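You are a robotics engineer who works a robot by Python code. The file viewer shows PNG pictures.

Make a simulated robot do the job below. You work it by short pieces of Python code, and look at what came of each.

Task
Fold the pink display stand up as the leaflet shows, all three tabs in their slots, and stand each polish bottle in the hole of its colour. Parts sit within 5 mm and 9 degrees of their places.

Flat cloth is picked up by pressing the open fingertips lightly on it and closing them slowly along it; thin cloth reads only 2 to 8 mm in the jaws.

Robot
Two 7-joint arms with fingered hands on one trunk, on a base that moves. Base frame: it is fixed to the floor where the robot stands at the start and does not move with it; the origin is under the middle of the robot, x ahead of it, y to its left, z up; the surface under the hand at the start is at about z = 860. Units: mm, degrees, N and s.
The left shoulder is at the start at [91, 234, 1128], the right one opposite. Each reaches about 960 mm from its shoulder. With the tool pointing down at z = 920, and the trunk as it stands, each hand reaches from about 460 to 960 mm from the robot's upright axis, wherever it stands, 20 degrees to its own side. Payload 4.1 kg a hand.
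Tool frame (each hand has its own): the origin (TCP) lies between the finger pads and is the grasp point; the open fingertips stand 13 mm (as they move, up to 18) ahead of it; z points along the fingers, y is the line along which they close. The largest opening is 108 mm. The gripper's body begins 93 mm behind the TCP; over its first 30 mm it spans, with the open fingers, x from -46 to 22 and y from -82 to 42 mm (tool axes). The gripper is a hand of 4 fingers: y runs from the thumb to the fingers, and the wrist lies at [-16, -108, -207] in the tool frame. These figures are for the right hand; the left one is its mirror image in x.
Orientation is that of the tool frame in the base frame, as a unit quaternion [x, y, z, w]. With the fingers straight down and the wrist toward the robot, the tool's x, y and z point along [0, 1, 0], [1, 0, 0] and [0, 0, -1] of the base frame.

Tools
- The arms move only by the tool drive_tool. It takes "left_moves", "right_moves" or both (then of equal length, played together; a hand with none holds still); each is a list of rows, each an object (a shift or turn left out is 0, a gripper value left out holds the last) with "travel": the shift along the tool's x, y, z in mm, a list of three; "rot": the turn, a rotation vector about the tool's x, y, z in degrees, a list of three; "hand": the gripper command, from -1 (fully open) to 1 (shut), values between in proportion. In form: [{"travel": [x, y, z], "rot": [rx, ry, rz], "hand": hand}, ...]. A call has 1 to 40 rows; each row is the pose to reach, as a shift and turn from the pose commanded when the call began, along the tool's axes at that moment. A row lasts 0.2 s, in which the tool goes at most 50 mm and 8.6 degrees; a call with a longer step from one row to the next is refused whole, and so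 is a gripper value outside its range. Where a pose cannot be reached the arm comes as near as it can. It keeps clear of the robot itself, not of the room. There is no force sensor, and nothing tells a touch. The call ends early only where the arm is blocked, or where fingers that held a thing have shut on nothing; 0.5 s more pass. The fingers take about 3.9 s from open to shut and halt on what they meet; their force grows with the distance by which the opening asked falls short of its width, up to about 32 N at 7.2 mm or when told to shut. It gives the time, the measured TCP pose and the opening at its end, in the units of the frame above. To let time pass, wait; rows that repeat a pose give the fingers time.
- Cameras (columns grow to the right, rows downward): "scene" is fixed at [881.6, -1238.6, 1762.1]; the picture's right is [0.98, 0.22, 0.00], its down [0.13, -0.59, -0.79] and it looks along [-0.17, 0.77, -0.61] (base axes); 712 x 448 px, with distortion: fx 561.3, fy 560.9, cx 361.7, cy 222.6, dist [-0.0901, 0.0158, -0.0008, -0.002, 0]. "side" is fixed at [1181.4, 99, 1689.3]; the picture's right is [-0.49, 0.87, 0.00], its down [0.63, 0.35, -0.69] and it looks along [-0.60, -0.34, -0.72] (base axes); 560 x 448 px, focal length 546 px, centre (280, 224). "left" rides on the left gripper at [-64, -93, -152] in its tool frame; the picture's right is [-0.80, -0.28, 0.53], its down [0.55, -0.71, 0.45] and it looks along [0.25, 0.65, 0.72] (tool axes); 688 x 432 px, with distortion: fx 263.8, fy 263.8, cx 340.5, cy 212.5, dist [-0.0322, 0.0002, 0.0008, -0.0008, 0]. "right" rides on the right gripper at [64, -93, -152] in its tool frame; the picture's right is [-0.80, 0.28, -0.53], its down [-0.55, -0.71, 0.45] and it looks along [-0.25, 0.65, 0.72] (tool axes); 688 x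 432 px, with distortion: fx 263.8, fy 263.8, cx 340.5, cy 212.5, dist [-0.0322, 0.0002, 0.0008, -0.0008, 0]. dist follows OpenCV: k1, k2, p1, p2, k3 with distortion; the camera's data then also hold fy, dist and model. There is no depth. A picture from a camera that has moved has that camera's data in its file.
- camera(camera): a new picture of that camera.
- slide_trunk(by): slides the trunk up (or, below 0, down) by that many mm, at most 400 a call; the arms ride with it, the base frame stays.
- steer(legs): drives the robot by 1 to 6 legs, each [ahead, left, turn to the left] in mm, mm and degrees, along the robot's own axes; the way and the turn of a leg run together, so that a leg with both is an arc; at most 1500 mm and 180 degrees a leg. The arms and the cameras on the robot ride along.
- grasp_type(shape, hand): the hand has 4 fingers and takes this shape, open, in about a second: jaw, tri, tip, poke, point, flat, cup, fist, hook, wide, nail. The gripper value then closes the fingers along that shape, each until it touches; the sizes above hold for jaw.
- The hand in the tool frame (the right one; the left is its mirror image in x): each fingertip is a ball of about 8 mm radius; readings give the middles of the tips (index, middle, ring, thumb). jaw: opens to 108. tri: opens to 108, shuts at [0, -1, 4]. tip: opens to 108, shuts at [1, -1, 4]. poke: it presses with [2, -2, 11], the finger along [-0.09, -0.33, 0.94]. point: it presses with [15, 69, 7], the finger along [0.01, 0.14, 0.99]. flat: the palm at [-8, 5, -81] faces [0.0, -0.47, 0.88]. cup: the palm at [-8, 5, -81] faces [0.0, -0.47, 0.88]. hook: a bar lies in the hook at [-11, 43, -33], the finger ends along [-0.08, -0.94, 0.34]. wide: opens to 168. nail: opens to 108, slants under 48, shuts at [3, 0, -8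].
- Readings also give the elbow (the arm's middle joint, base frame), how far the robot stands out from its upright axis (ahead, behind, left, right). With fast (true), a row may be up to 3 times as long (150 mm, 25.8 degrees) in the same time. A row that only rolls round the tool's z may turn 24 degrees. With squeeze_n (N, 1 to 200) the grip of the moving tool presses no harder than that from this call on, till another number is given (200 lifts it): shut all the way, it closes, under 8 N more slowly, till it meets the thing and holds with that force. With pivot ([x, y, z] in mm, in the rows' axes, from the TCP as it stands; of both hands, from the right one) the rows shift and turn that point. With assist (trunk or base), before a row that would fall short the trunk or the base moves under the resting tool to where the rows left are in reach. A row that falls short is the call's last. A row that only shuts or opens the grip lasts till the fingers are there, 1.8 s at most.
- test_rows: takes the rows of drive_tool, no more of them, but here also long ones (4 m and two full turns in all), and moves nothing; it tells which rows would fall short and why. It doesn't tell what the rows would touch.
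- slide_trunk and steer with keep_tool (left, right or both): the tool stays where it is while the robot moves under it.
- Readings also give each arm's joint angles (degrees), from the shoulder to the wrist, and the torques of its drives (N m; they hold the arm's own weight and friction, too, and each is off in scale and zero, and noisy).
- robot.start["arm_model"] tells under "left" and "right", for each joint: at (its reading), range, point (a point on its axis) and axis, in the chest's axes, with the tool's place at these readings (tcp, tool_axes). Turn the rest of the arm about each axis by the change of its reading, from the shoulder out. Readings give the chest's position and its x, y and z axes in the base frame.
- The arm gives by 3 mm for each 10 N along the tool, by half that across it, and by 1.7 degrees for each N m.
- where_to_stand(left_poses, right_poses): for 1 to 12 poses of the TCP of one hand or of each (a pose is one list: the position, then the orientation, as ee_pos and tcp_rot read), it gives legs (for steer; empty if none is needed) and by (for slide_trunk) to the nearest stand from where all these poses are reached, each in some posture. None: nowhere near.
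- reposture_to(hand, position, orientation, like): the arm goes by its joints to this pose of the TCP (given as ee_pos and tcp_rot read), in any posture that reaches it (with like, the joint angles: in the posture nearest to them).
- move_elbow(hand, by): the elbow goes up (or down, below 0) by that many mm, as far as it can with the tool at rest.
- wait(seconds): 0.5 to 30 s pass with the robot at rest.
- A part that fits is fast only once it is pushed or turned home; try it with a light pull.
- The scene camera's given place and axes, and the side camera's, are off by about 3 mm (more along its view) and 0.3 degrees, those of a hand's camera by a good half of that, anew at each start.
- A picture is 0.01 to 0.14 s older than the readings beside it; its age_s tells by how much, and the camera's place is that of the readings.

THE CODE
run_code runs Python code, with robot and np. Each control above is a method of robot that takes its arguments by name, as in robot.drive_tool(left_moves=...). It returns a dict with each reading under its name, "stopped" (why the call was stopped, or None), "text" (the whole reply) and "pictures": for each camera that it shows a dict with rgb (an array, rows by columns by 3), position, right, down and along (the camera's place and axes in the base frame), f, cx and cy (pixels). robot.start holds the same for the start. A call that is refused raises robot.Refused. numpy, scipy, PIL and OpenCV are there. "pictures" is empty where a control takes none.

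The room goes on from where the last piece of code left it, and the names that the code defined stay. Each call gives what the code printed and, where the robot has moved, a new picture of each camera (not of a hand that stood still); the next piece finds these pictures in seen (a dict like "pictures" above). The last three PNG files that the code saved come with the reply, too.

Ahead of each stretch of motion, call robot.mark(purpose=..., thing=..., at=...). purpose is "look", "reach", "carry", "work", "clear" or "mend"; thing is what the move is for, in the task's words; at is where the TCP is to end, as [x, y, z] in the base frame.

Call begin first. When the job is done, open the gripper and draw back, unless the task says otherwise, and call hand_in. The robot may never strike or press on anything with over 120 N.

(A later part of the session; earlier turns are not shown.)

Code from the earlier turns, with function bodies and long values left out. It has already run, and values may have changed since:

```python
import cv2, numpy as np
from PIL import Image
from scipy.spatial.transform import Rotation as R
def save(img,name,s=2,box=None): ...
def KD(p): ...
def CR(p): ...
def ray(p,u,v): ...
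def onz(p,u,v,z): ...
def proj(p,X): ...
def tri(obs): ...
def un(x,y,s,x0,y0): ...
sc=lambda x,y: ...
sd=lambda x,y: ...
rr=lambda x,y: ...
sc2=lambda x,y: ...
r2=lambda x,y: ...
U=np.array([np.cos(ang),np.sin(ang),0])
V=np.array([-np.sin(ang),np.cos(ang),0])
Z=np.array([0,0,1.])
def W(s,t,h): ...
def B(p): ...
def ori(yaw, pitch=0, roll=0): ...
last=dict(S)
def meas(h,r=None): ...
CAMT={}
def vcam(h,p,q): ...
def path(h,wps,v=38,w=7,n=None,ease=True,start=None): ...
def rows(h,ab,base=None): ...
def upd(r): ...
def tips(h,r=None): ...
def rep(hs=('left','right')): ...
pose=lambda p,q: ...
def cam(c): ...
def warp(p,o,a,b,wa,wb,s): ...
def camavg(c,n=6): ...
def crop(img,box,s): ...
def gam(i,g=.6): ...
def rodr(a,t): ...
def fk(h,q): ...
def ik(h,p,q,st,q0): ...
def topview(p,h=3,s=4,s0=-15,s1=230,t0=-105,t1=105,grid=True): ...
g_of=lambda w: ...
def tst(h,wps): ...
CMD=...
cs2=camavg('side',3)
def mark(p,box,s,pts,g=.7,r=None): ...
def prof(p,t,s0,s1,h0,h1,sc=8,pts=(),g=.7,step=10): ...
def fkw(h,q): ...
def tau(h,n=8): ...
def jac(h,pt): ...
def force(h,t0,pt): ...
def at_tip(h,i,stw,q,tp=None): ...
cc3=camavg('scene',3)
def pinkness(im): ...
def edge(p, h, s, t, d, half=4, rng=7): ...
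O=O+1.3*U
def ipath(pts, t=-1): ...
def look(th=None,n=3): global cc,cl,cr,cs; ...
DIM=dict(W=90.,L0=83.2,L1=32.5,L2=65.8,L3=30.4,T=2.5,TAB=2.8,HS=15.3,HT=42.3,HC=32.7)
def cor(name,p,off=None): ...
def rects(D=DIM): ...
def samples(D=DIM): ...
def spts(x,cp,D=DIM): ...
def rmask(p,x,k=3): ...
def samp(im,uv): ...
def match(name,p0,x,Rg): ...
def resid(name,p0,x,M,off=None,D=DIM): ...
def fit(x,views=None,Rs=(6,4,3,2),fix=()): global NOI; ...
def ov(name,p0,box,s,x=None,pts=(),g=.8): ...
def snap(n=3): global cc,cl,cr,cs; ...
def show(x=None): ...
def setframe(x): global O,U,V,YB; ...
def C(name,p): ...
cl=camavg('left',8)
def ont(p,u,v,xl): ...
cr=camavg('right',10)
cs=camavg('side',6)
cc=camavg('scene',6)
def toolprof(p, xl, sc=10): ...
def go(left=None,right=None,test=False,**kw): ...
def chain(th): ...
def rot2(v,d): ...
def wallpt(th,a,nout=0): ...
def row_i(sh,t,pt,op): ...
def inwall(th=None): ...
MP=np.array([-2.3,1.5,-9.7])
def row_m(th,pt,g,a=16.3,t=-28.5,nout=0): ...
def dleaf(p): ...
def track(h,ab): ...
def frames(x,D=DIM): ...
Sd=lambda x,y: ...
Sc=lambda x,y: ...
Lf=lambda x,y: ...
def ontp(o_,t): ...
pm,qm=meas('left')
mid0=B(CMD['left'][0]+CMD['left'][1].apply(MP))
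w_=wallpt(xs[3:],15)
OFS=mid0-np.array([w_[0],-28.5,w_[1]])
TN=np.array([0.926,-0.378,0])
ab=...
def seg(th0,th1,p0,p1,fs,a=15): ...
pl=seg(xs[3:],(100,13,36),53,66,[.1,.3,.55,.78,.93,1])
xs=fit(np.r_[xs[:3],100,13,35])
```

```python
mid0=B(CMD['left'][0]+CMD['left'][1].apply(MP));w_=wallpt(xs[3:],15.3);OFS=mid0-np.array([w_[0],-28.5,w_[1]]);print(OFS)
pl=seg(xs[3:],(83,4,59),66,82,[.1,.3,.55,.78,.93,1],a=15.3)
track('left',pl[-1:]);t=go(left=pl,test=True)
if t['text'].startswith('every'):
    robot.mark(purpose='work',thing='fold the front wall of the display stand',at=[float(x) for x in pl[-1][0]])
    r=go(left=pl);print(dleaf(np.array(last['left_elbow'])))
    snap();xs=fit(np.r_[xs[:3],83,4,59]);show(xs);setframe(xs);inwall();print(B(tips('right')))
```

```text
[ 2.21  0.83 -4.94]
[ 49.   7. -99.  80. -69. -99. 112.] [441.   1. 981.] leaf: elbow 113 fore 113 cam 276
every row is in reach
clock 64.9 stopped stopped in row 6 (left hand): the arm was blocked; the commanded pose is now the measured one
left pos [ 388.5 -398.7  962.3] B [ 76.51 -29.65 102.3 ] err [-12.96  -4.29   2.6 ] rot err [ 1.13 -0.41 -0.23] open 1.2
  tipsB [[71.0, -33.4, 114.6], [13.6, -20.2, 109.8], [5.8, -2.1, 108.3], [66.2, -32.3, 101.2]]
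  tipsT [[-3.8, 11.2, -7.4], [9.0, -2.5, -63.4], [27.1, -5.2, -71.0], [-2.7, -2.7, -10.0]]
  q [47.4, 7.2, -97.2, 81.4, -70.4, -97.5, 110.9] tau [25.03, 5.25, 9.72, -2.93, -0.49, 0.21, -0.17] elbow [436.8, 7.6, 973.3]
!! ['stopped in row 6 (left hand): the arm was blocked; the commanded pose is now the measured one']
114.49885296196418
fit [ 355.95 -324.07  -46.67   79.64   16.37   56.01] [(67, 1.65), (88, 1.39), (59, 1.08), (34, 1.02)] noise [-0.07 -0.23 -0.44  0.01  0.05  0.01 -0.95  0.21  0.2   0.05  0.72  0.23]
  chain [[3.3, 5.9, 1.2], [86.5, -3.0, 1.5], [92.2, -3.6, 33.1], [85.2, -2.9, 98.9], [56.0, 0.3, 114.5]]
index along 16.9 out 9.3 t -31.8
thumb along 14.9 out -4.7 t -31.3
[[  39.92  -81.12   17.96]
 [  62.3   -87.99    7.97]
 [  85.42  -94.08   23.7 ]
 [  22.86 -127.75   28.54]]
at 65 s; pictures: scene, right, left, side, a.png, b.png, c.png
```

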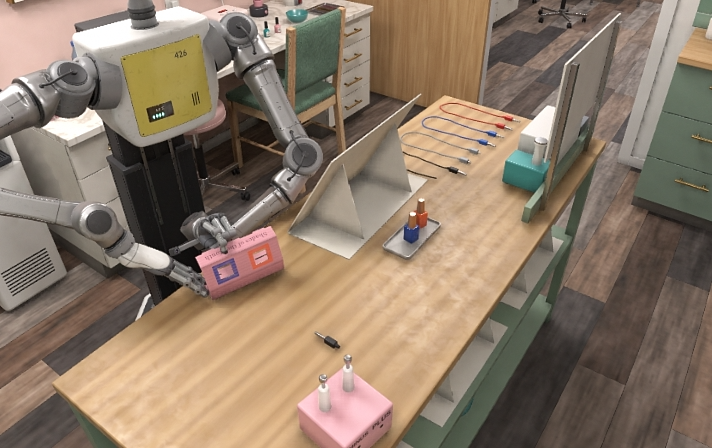

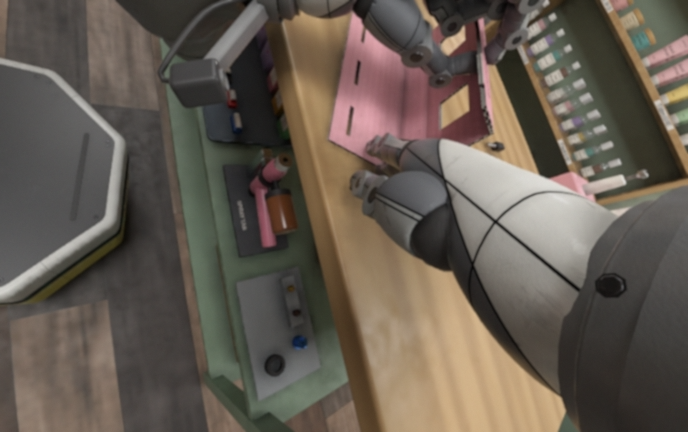

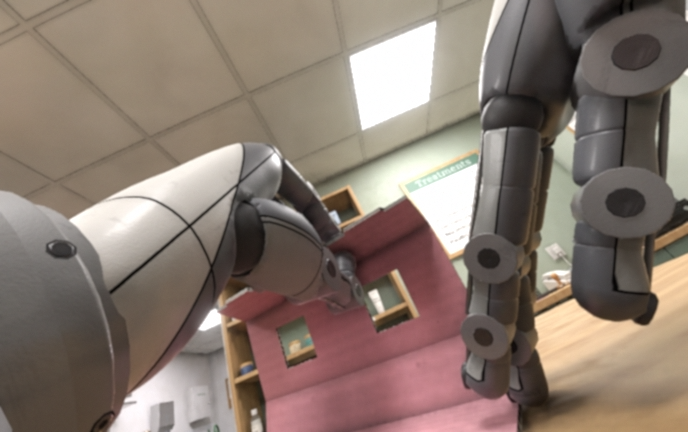

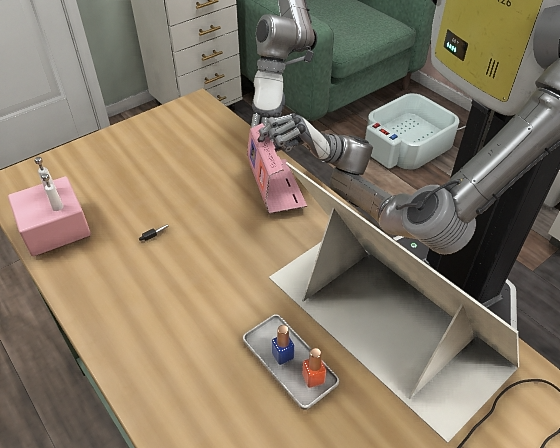

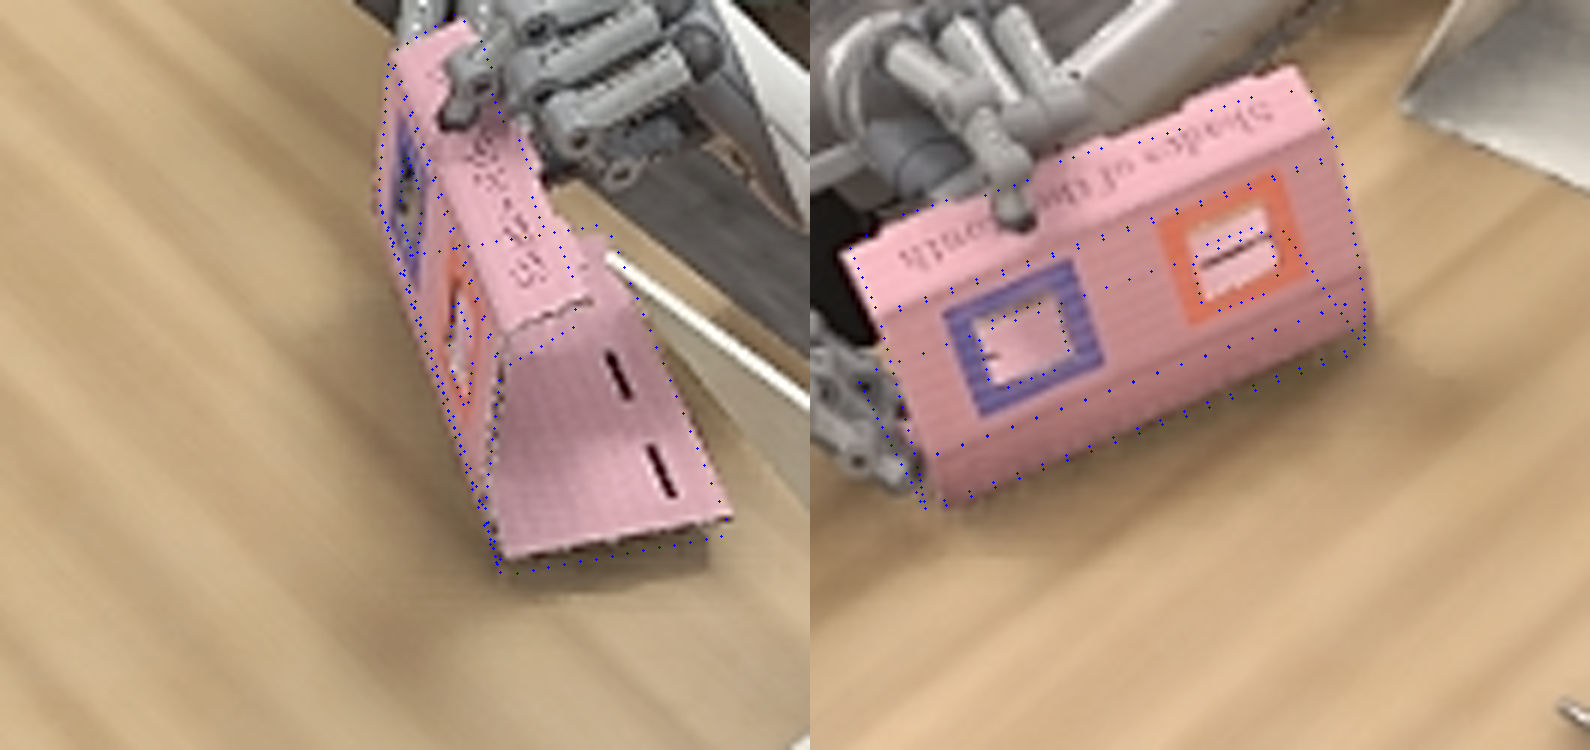

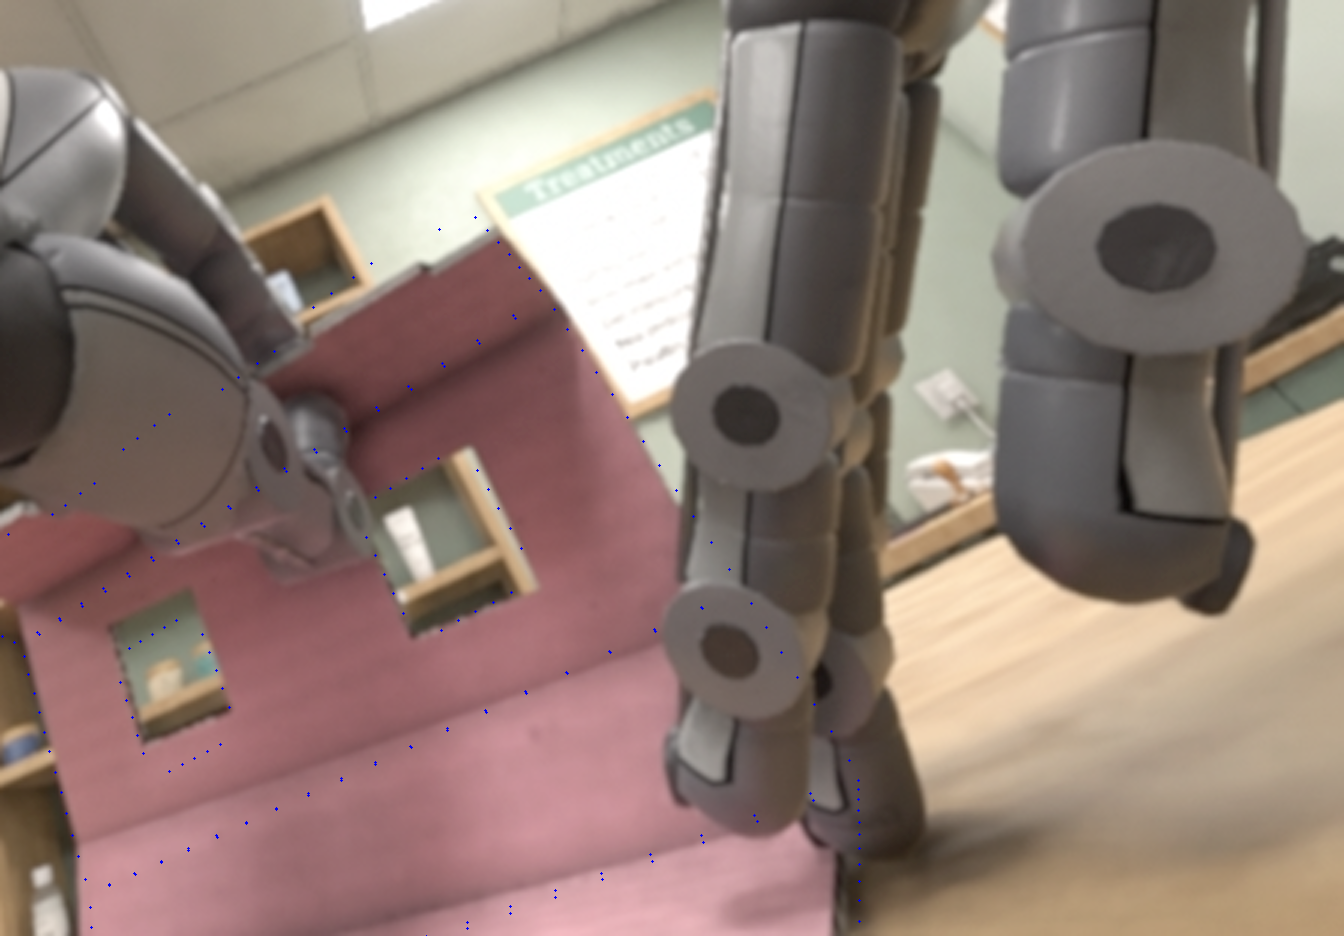

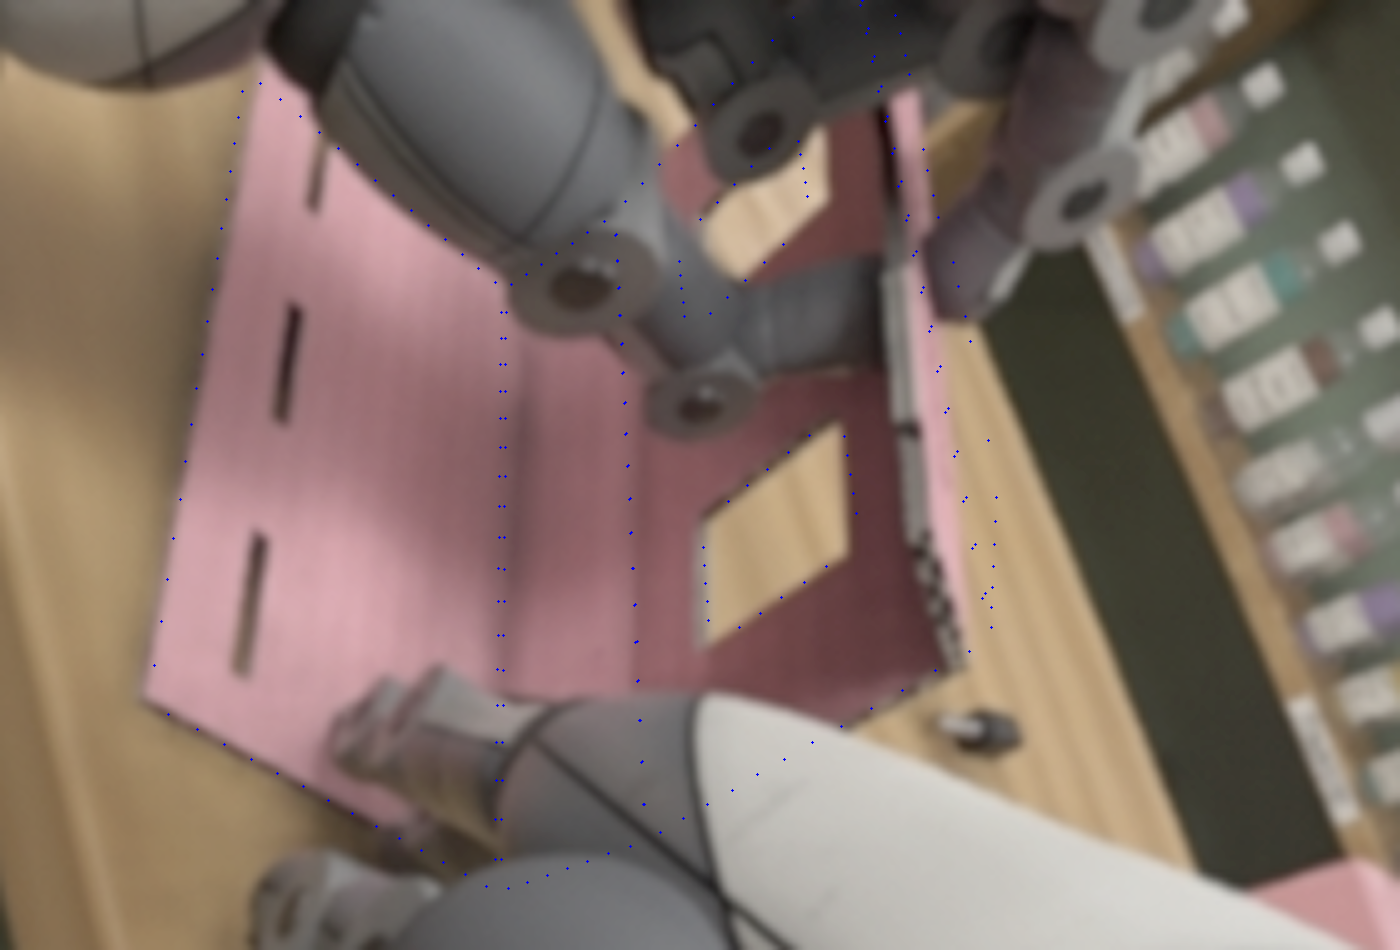

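```python
print(r['text']);CMD['right']=meas('right');rep()
a=np.hstack([crop(cs['rgb'],(260,130,540,440),3),crop(np.abs(cs['rgb'].astype(int)-cs2['rgb']).astype(np.uint8)*2,(260,130,540,440),3)])
Image.fromarray(a).save('a.png')
a=np.hstack([crop(cc['rgb'],(180,120,360,280),5),crop(np.abs(cc['rgb'].astype(int)-cc3['rgb']).astype(np.uint8)*2,(180,120,360,280),5)])
Image.fromarray(gam(a,.8)).save('b.png')
Image.fromarray(gam(crop(cr['rgb'],(100,0,420,160),4),.7)).save('c.png')
pp=fkw('left',np.array(last['left_joint angles']))[2];print(pp,pp@TN-405)
E1,E2=onz(cor('scene',cc),250,238,860),onz(cor('scene',cc),150,311,860);print(E1@TN,E2@TN)
```

```text
clock: 64.9
left_ee_pos: [388.5, -398.7, 962.3]
left_tcp_rot: [0.692, 0.318, 0.268, 0.591]
left_opening: 1.2
left_shape: nail
left_fingertips: [[-3.8, 11.2, -7.4], [9.0, -2.5, -63.4], [27.1, -5.2, -71.0], [-2.7, -2.7, -10.0]]
left_joint angles: [47.4, 7.2, -97.2, 81.4, -70.4, -97.5, 110.9]
left_joint torques: [25.03, 5.25, 9.72, -2.93, -0.49, 0.21, -0.17]
left_elbow: [436.8, 7.6, 973.3]
right_ee_pos: [233.5, -466.3, 867.3]
right_tcp_rot: [0.541, 0.836, -0.087, 0.017]
right_opening: 0.0
right_shape: flat
right_fingertips: [[13.0, 104.1, -25.9], [-9.0, 106.4, -13.3], [-34.6, 106.4, -26.1], [12.9, 53.5, -30.1]]
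right_joint angles: [54.8, 86.5, -97.6, 137.9, 29.1, -33.0, 34.2]
right_joint torques: [9.47, 11.68, 3.06, 1.86, -0.21, -0.88, 0.25]
right_elbow: [-109.6, -616.6, 1255.4]
left joints allow a turn about the tool's z of: [160.0, -60.0]
trunk travel left (down, up): [-745.0, 195.0]
robot x, y, heading: [16.0, 4.2, -32.0]
stands out: [533.0, 289.0, 309.0, 679.0]
chest position: [12.9, 8.2, 1237.8]
chest axes: [[0.8513, -0.5247, 0.0033], [0.5247, 0.8513, 0.0015], [-0.0036, 0.0004, 1.0]]
stopped in row 6 (left hand): the arm was blocked; the commanded pose is now the measured one
clock 64.9 stopped stopped in row 6 (left hand): the arm was blocked; the commanded pose is now the measured one
left pos [ 388.5 -398.7  962.3] B [ 76.62 -27.54 102.3 ] err [0. 0. 0.] rot err [0. 0. 0.] open 1.2
  tipsB [[71.5, -31.8, 114.6], [13.0, -24.9, 109.8], [3.3, -7.7, 108.3], [66.6, -31.3, 101.2]]
  tipsT [[-3.8, 11.2, -7.4], [9.0, -2.5, -63.4], [27.1, -5.2, -71.0], [-2.7, -2.7, -10.0]]
  q [47.4, 7.2, -97.2, 81.4, -70.4, -97.5, 110.9] tau [25.03, 5.25, 9.72, -2.93, -0.49, 0.21, -0.17] elbow [436.8, 7.6, 973.3]
right pos [ 233.5 -466.3  867.3] B [  19.42 -186.67    7.3 ] err [0. 0. 0.] rot err [0. 0. 0.] open 0.0
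  tipsB [[39.9, -81.1, 18.0], [62.3, -88.0, 8.0], [85.4, -94.1, 23.7], [22.9, -127.8, 28.5]]
  tipsT [[13.0, 104.1, -25.9], [-9.0, 106.4, -13.3], [-34.6, 106.4, -26.1], [12.9, 53.5, -30.1]]
  q [54.8, 86.5, -97.6, 137.9, 29.1, -33.0, 34.2] tau [9.47, 11.68, 3.06, 1.86, -0.21, -0.88, 0.25] elbow [-109.6, -616.6, 1255.4]
[[ 156.81  115.91 1238.57]
 [ 207.9   168.51 1245.47]
 [ 281.16  127.51 1166.98]
 [ 430.84   10.29  975.53]
 [ 393.78  -75.32  916.74]
 [ 229.34 -239.05  888.38]
 [ 266.21 -270.71  914.31]] [-303.6  -276.18 -192.85   -9.93  -11.89 -102.27  -56.17]
411.4915960712399 409.2112700659832
at 65 s; pictures: a.png, b.png, c.png
```

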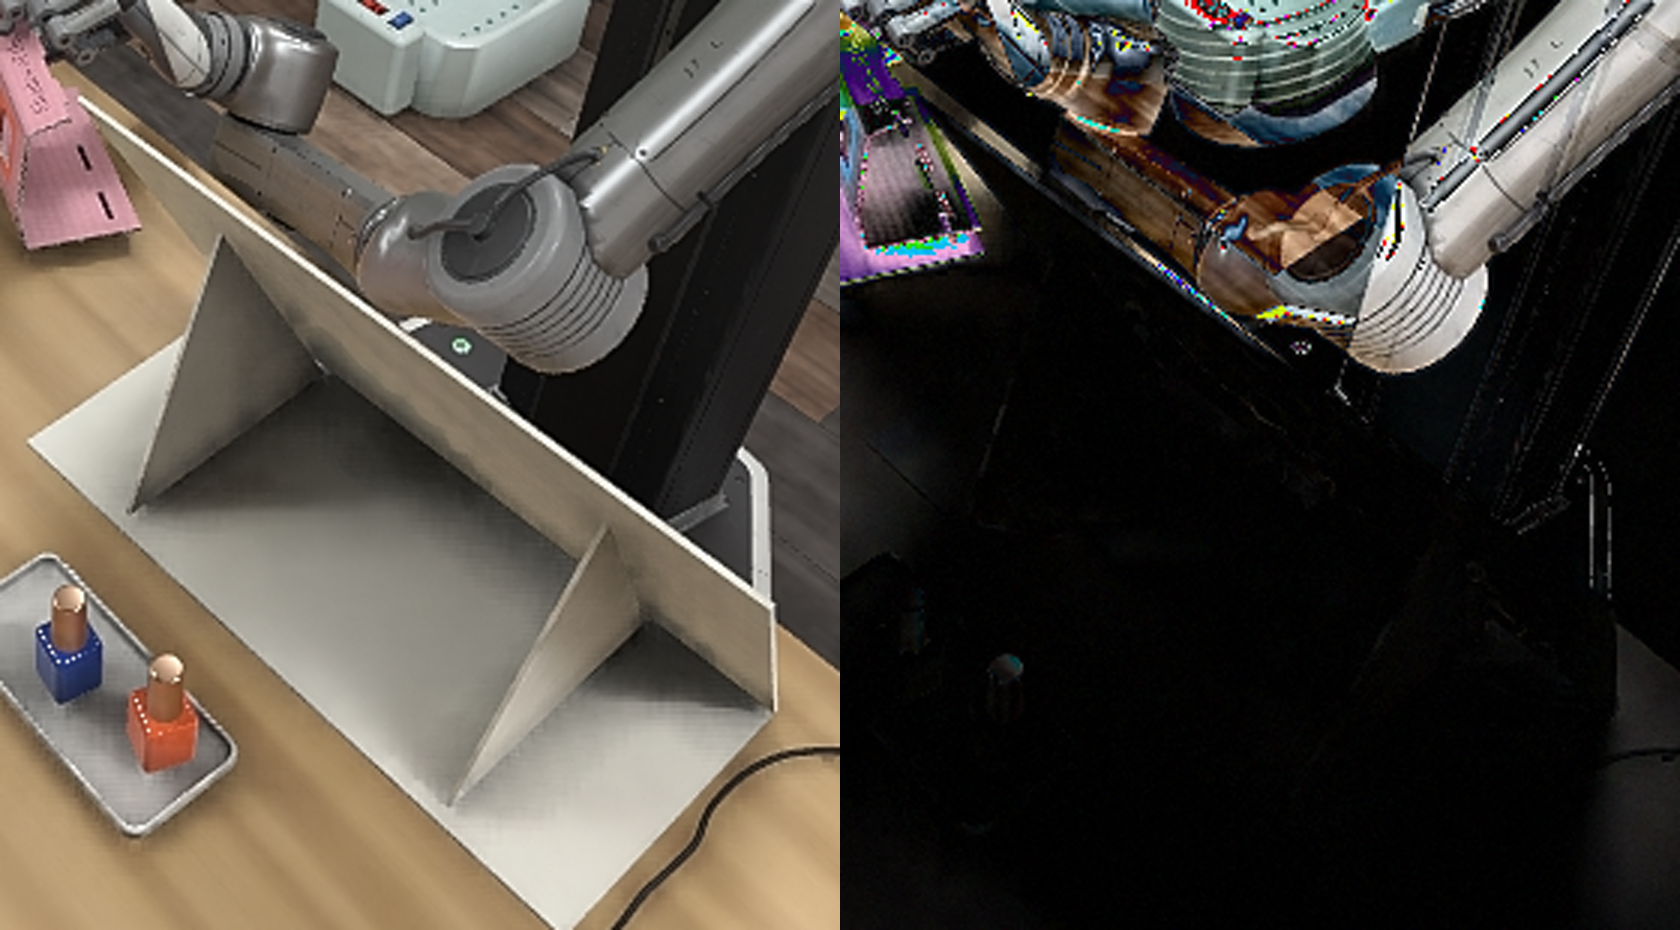

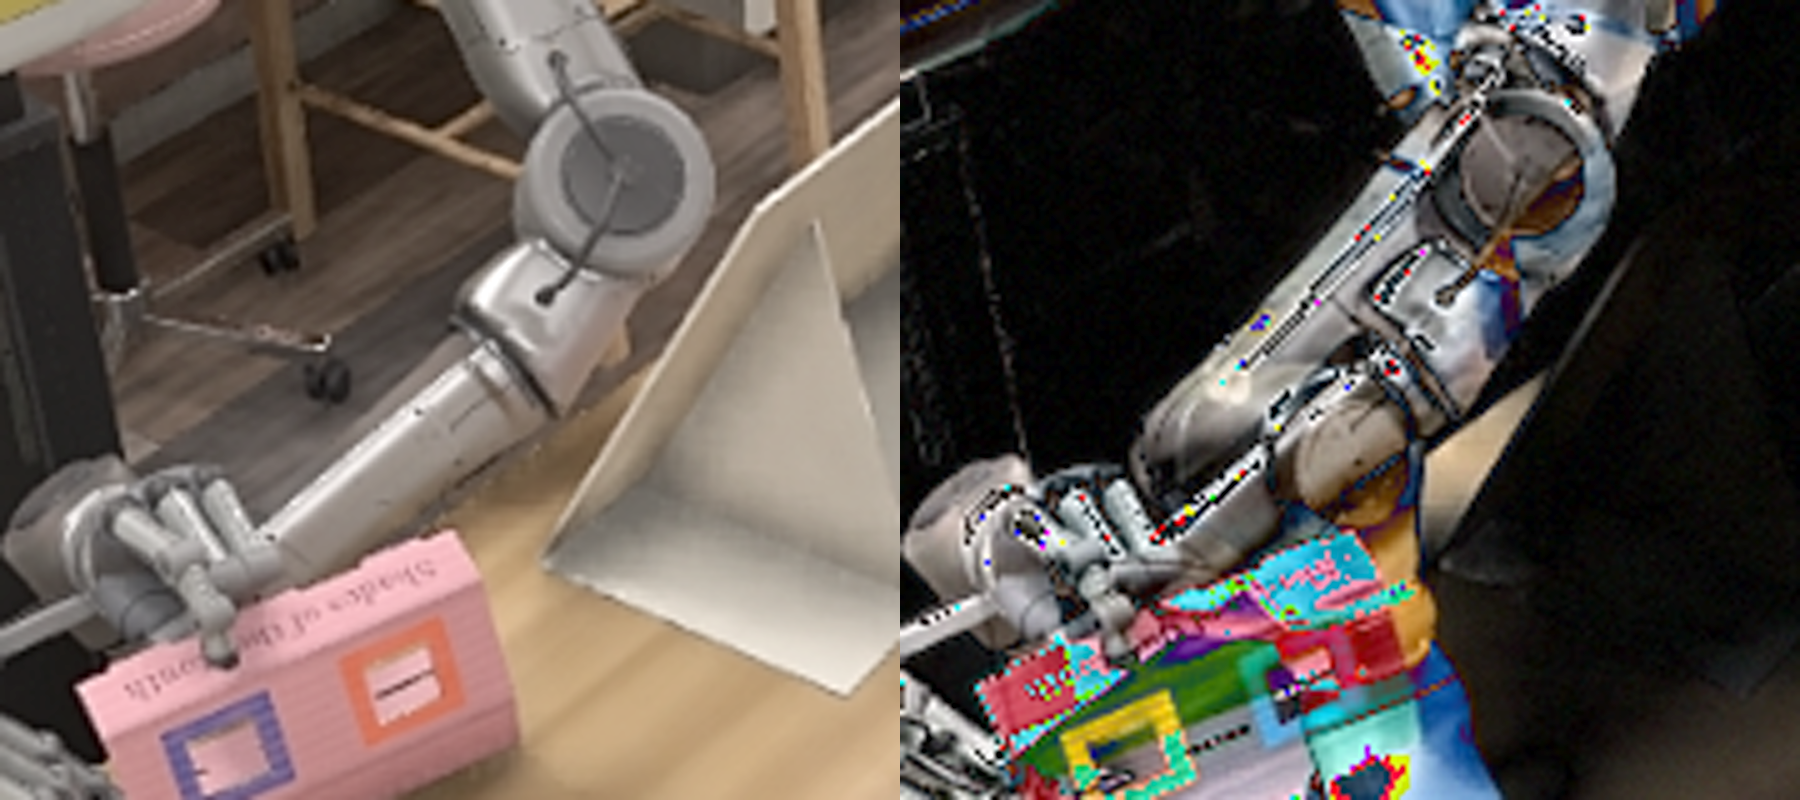

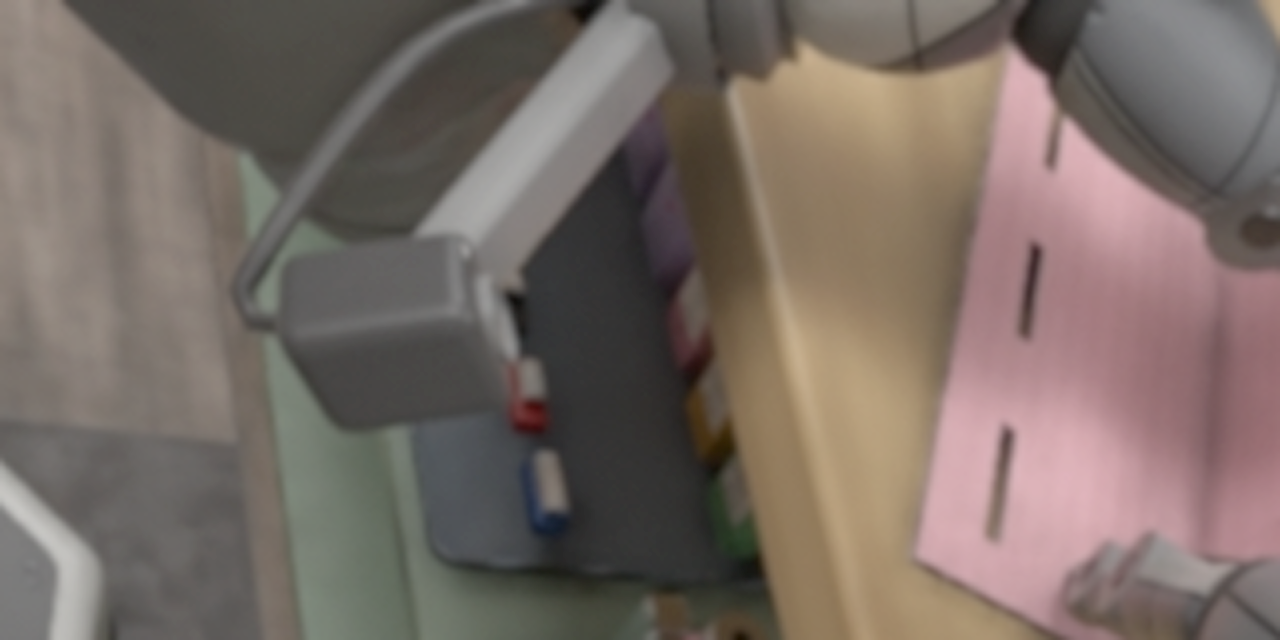

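```python
pm,qm=CMD['left'];m0=pm+qm.apply(MP);zt=qm.apply([0,0,1]);pt0=np.degrees(np.arccos(-zt[2]));print(pt0)
wd=np.cos(np.radians(150))*U+np.sin(np.radians(150))*Z
pl=[]
for dp,wdw,op in[(1,0,8),(3,1,14),(7,4,20),(12,11,26),(18,22,32),(25,35,38),(32,47,44),(39,56,50),(44,61,56),(46,62,62)]:
    q=qm*R.from_euler('x',dp,degrees=True);pl.append((m0+wd*wdw+Z*max(0,wdw-35)*.9-q.apply(MP),q,g_of(op)))
c0,q_=CMD['right']
pr=[(c0+Z*a-V*b,q_,-1) for a,b in[(0,0),(0,0),(1,0),(4,1),(9,3),(15,5),(21,6),(25,6),(27,6),(28,6)]]
t=go(left=pl,right=pr,test=True)
if t['text'].startswith('every'):
    robot.mark(purpose='mend',thing='left arm clear of the table, display stand let go',at=[float(x) for x in pl[-1][0]])
    r=go(left=pl,right=pr);print(last['chest position'],dleaf(np.array(last['left_elbow'])))
    snap();xs=fit(np.r_[xs[:3],85,12,52],Rs=(9,6,4,3,2));show(xs);setframe(xs);print(B(tips('right')))
```

```text
80.86799930245715
every row is in reach
clock 68.0 stopped None
left pos [ 353.2 -358.9 1008.4] B [ 23.44 -25.91 148.4 ] err [ 5.52  2.17 -3.4 ] rot err [ 0.18 -0.06  0.3 ] open 62.1
  tipsB [[54.5, -22.9, 169.5], [-9.6, -20.2, 188.5], [-18.8, -2.9, 193.1], [-9.4, -26.2, 127.7]]
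  tipsT [[0.0, 37.7, 0.4], [8.7, -3.8, -51.4], [26.8, -7.3, -59.5], [2.9, -38.7, -1.6]]
  q [44.1, 4.5, -79.0, 119.1, -30.0, -107.0, 73.7] tau [15.39, -2.62, 6.3, 4.93, -1.41, 0.48, -0.11] elbow [418.2, 1.1, 962.3]
right pos [ 230.2 -473.9  890.2] B [  22.68 -194.29   30.2 ] err [ 3.26 -1.62 -5.1 ] rot err [ 2.03  0.61 -0.01] open 0.0
  tipsB [[44.0, -88.6, 37.3], [70.8, -88.1, 34.0], [89.5, -101.6, 42.4], [26.9, -134.8, 49.6]]
  tipsT [[13.0, 104.1, -25.9], [-11.7, 114.1, -21.4], [-34.6, 106.4, -26.1], [12.9, 53.5, -30.1]]
  q [59.7, 89.3, -98.5, 141.0, 36.4, -35.4, 30.8] tau [11.89, 11.39, 6.11, 3.1, -1.0, 0.64, 0.24] elbow [-115.0, -614.3, 1279.1]
[19.3, 3.4, 1238.4] 122.39227311243103
fit [ 347.72 -321.24  -32.67   70.99    2.01   92.92] [(0, 0), (15, 0.45), (28, 1.34), (48, 0.84)] noise [-0.21 -1.27  0.12 -0.29  0.07  0.01 -0.64 -0.16  0.36 -0.    0.28  0.01]
  chain [[-7.7, -4.1, 1.2], [73.5, 16.2, 1.5], [83.6, 18.7, 31.7], [102.1, 23.3, 95.2], [70.9, 15.5, 103.3]]
[[  29.7   -94.52   37.27]
 [  55.86 -100.49   34.02]
 [  70.74 -118.2    42.44]
 [   1.97 -135.22   49.6 ]]
at 68 s; pictures: scene, right, left, side, a.png, b.png, c.png
```

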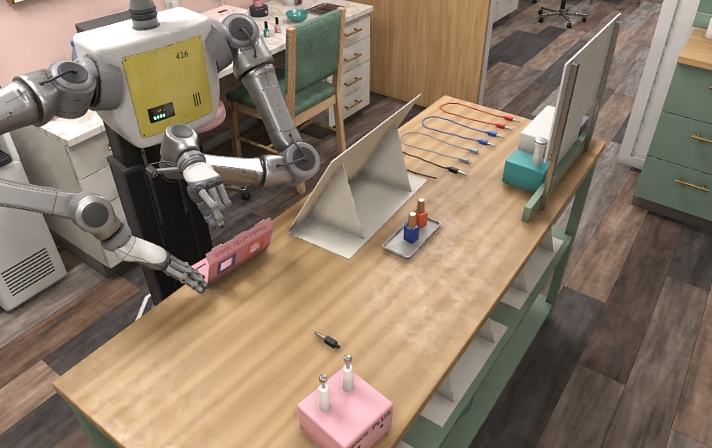

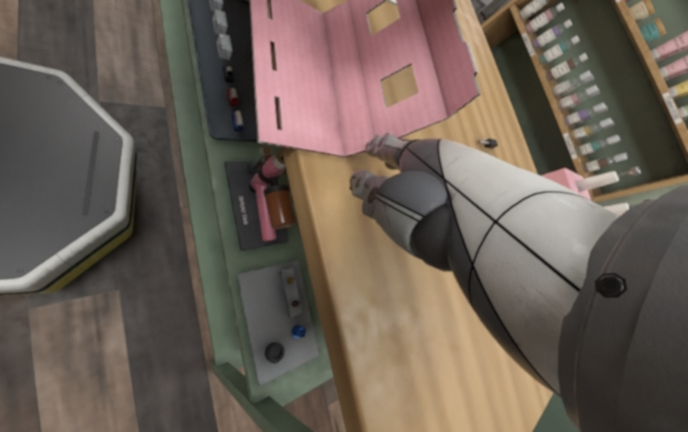

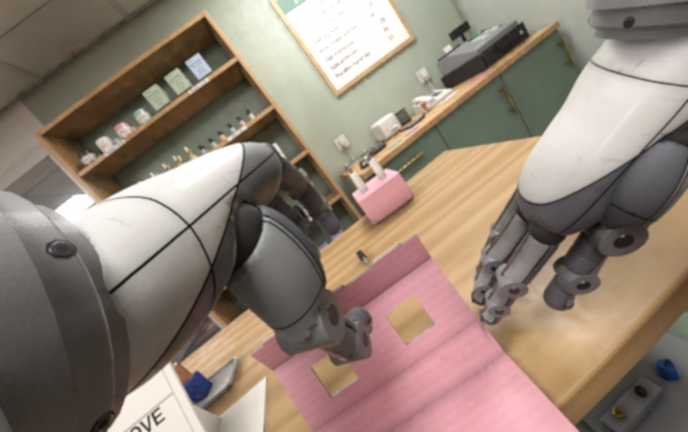

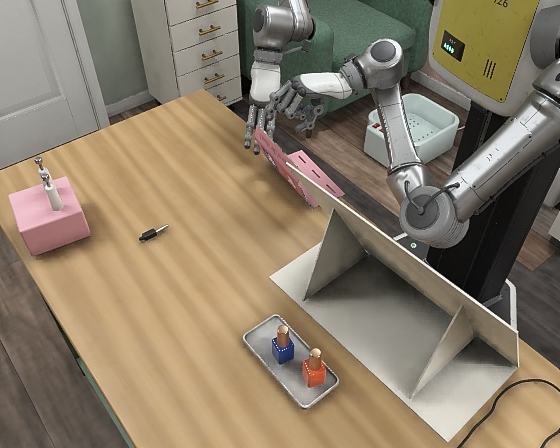

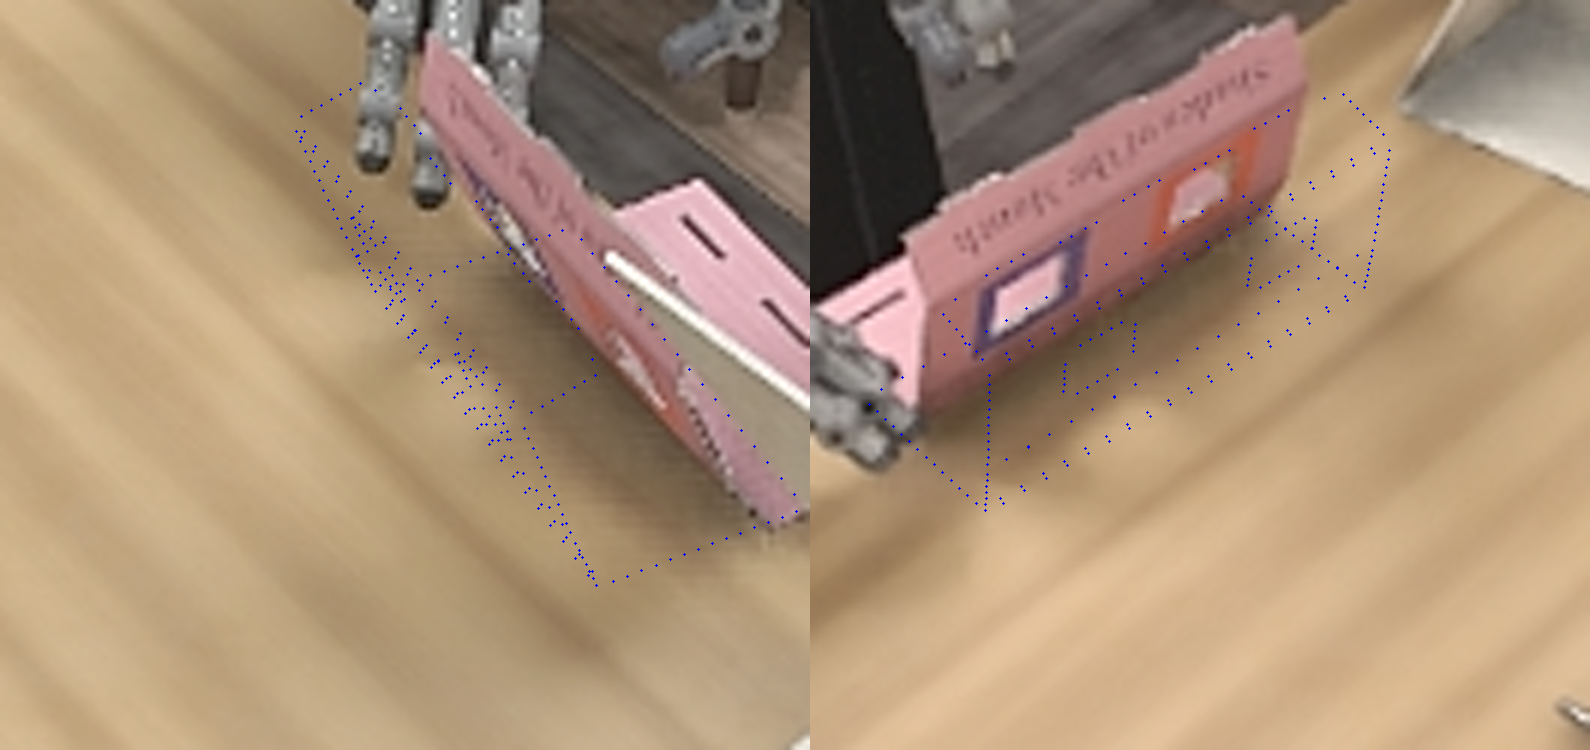

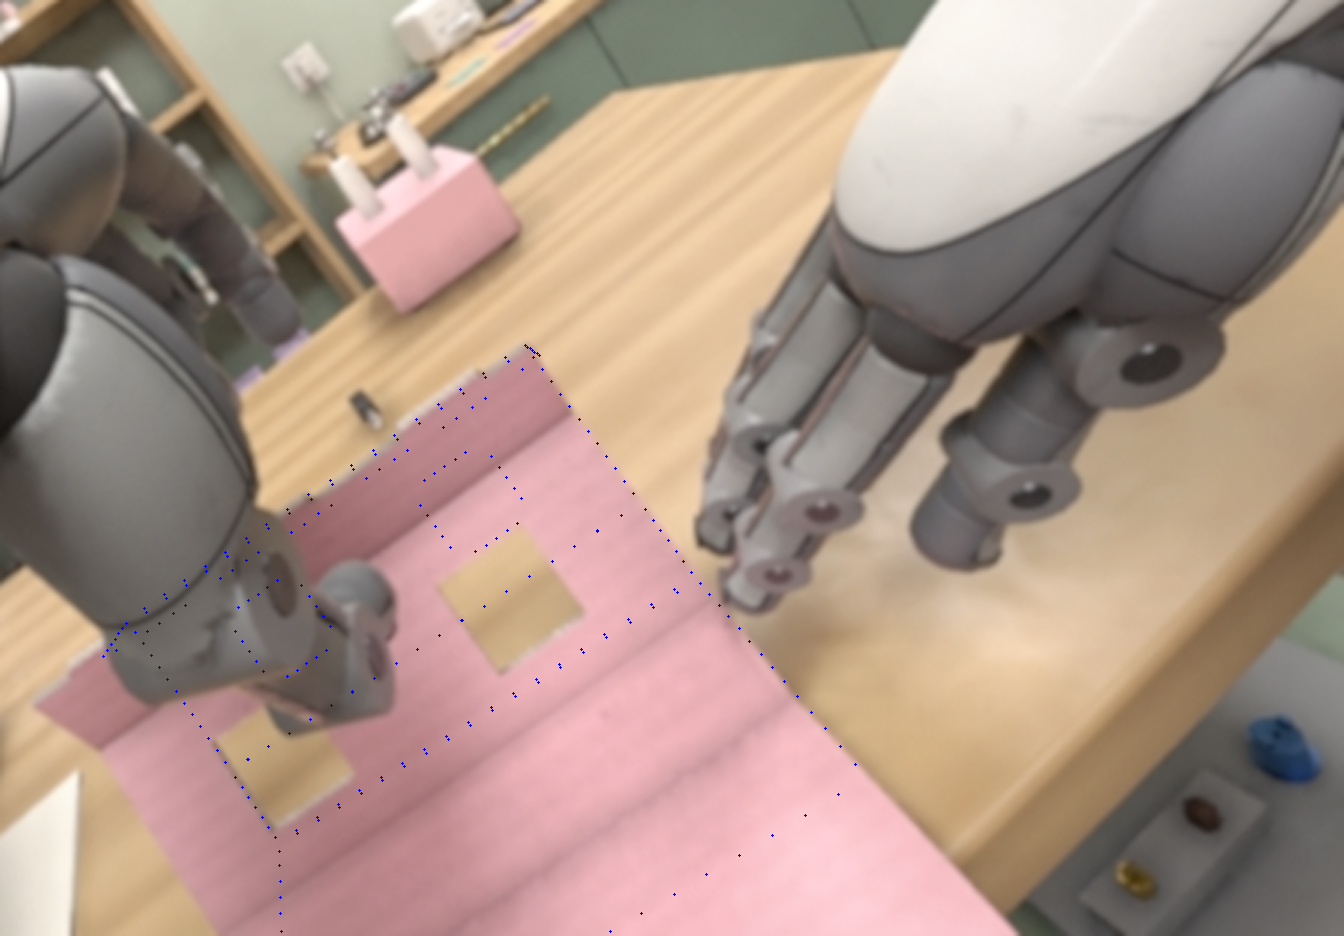

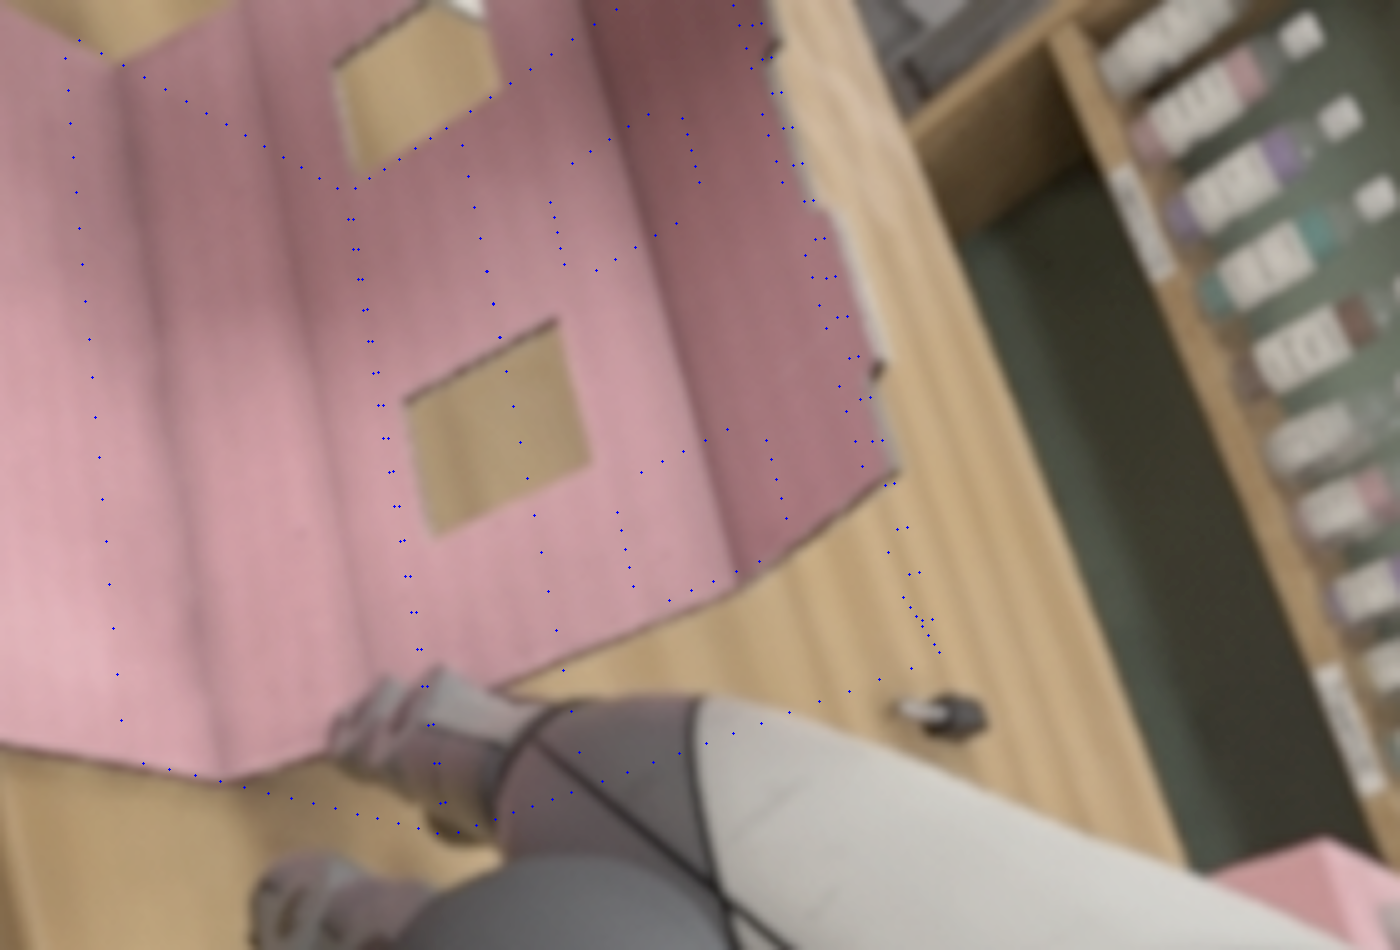

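```python
for nm,o in dict(baseR=[(cor('side',cs),)+un(697,178,6,185,120),(cor('right',cr),258,141)],eR=[(cor('side',cs),)+un(430,32,6,185,120),(cor('right',cr),)+un(895,470,5,300,0),(cor('scene',cc),)+un(903-810,235,6,190,215)],eL=[(cor('left',cl),)+un(33,705,3,240,120),(cor('scene',cc),)+un(1293-810,13,6,190,215)]).items():
    x_,e=tri(o);print(nm,x_,B(x_),e)
c1R=onz(cor('right',cr),*un(226,777,5,300,0),862.5);c1L=onz(cor('right',cr),*un(118,62,5,300,0),862.5);d=c1L-c1R;yw=np.degrees(np.arctan2(d[1],d[0]))-90
o_=(c1R+c1L)/2-83*np.array([np.cos(np.radians(yw)),np.sin(np.radians(yw)),0]);print(o_,yw,np.linalg.norm(d))
xs=fit(np.r_[o_[:2],yw,58,5,36]);show(xs);setframe(xs);print(B(tips('right')),B(tips('left')))
print([ (W(a,b,0)@TN-410).round(1) for a,b in[(0,-90),(0,90),(83,-90),(83,90)]])
```

```text
baseR [ 247.09 -368.32  862.19] [-59.28 -93.96   2.19] [0.07 0.07]
eR [ 351.48 -426.17  979.51] [ 59.81 -86.29 119.51] [0.41 1.13 1.22]
eL [ 441.69 -268.54  979.14] [ 50.65  95.1  119.14] [0.83 0.83]
[ 294.69 -289.72  862.5 ] -29.98105381544049 180.50386409863307
fit [ 293.1  -289.5   -29.54   59.      9.6    32.16] [(24, 1.43), (47, 0.69), (83, 0.49), (102, 0.35)] noise [ 0.13  0.02 -0.41  0.02 -0.02 -0.01 -0.13 -0.74 -0.26 -0.18  0.08  0.02]
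  chain [[-63.1, -2.8, 1.2], [20.4, 1.8, 1.4], [36.9, 2.7, 28.9], [61.0, 4.0, 90.5], [54.8, 3.7, 123.1]]
[[  87.66  -96.69   37.27]
 [ 113.45 -104.08   34.02]
 [ 127.34 -122.57   42.44]
 [  57.74 -135.81   49.6 ]] [[117.11 -36.98 169.53]
 [ 56.57 -15.59 188.48]
 [ 52.89   3.66 193.09]
 [ 55.02 -21.37 127.68]]
[np.float64(-40.7), np.float64(-17.7), np.float64(41.7), np.float64(64.7)]
at 68 s; pictures: a.png, b.png, c.png
```

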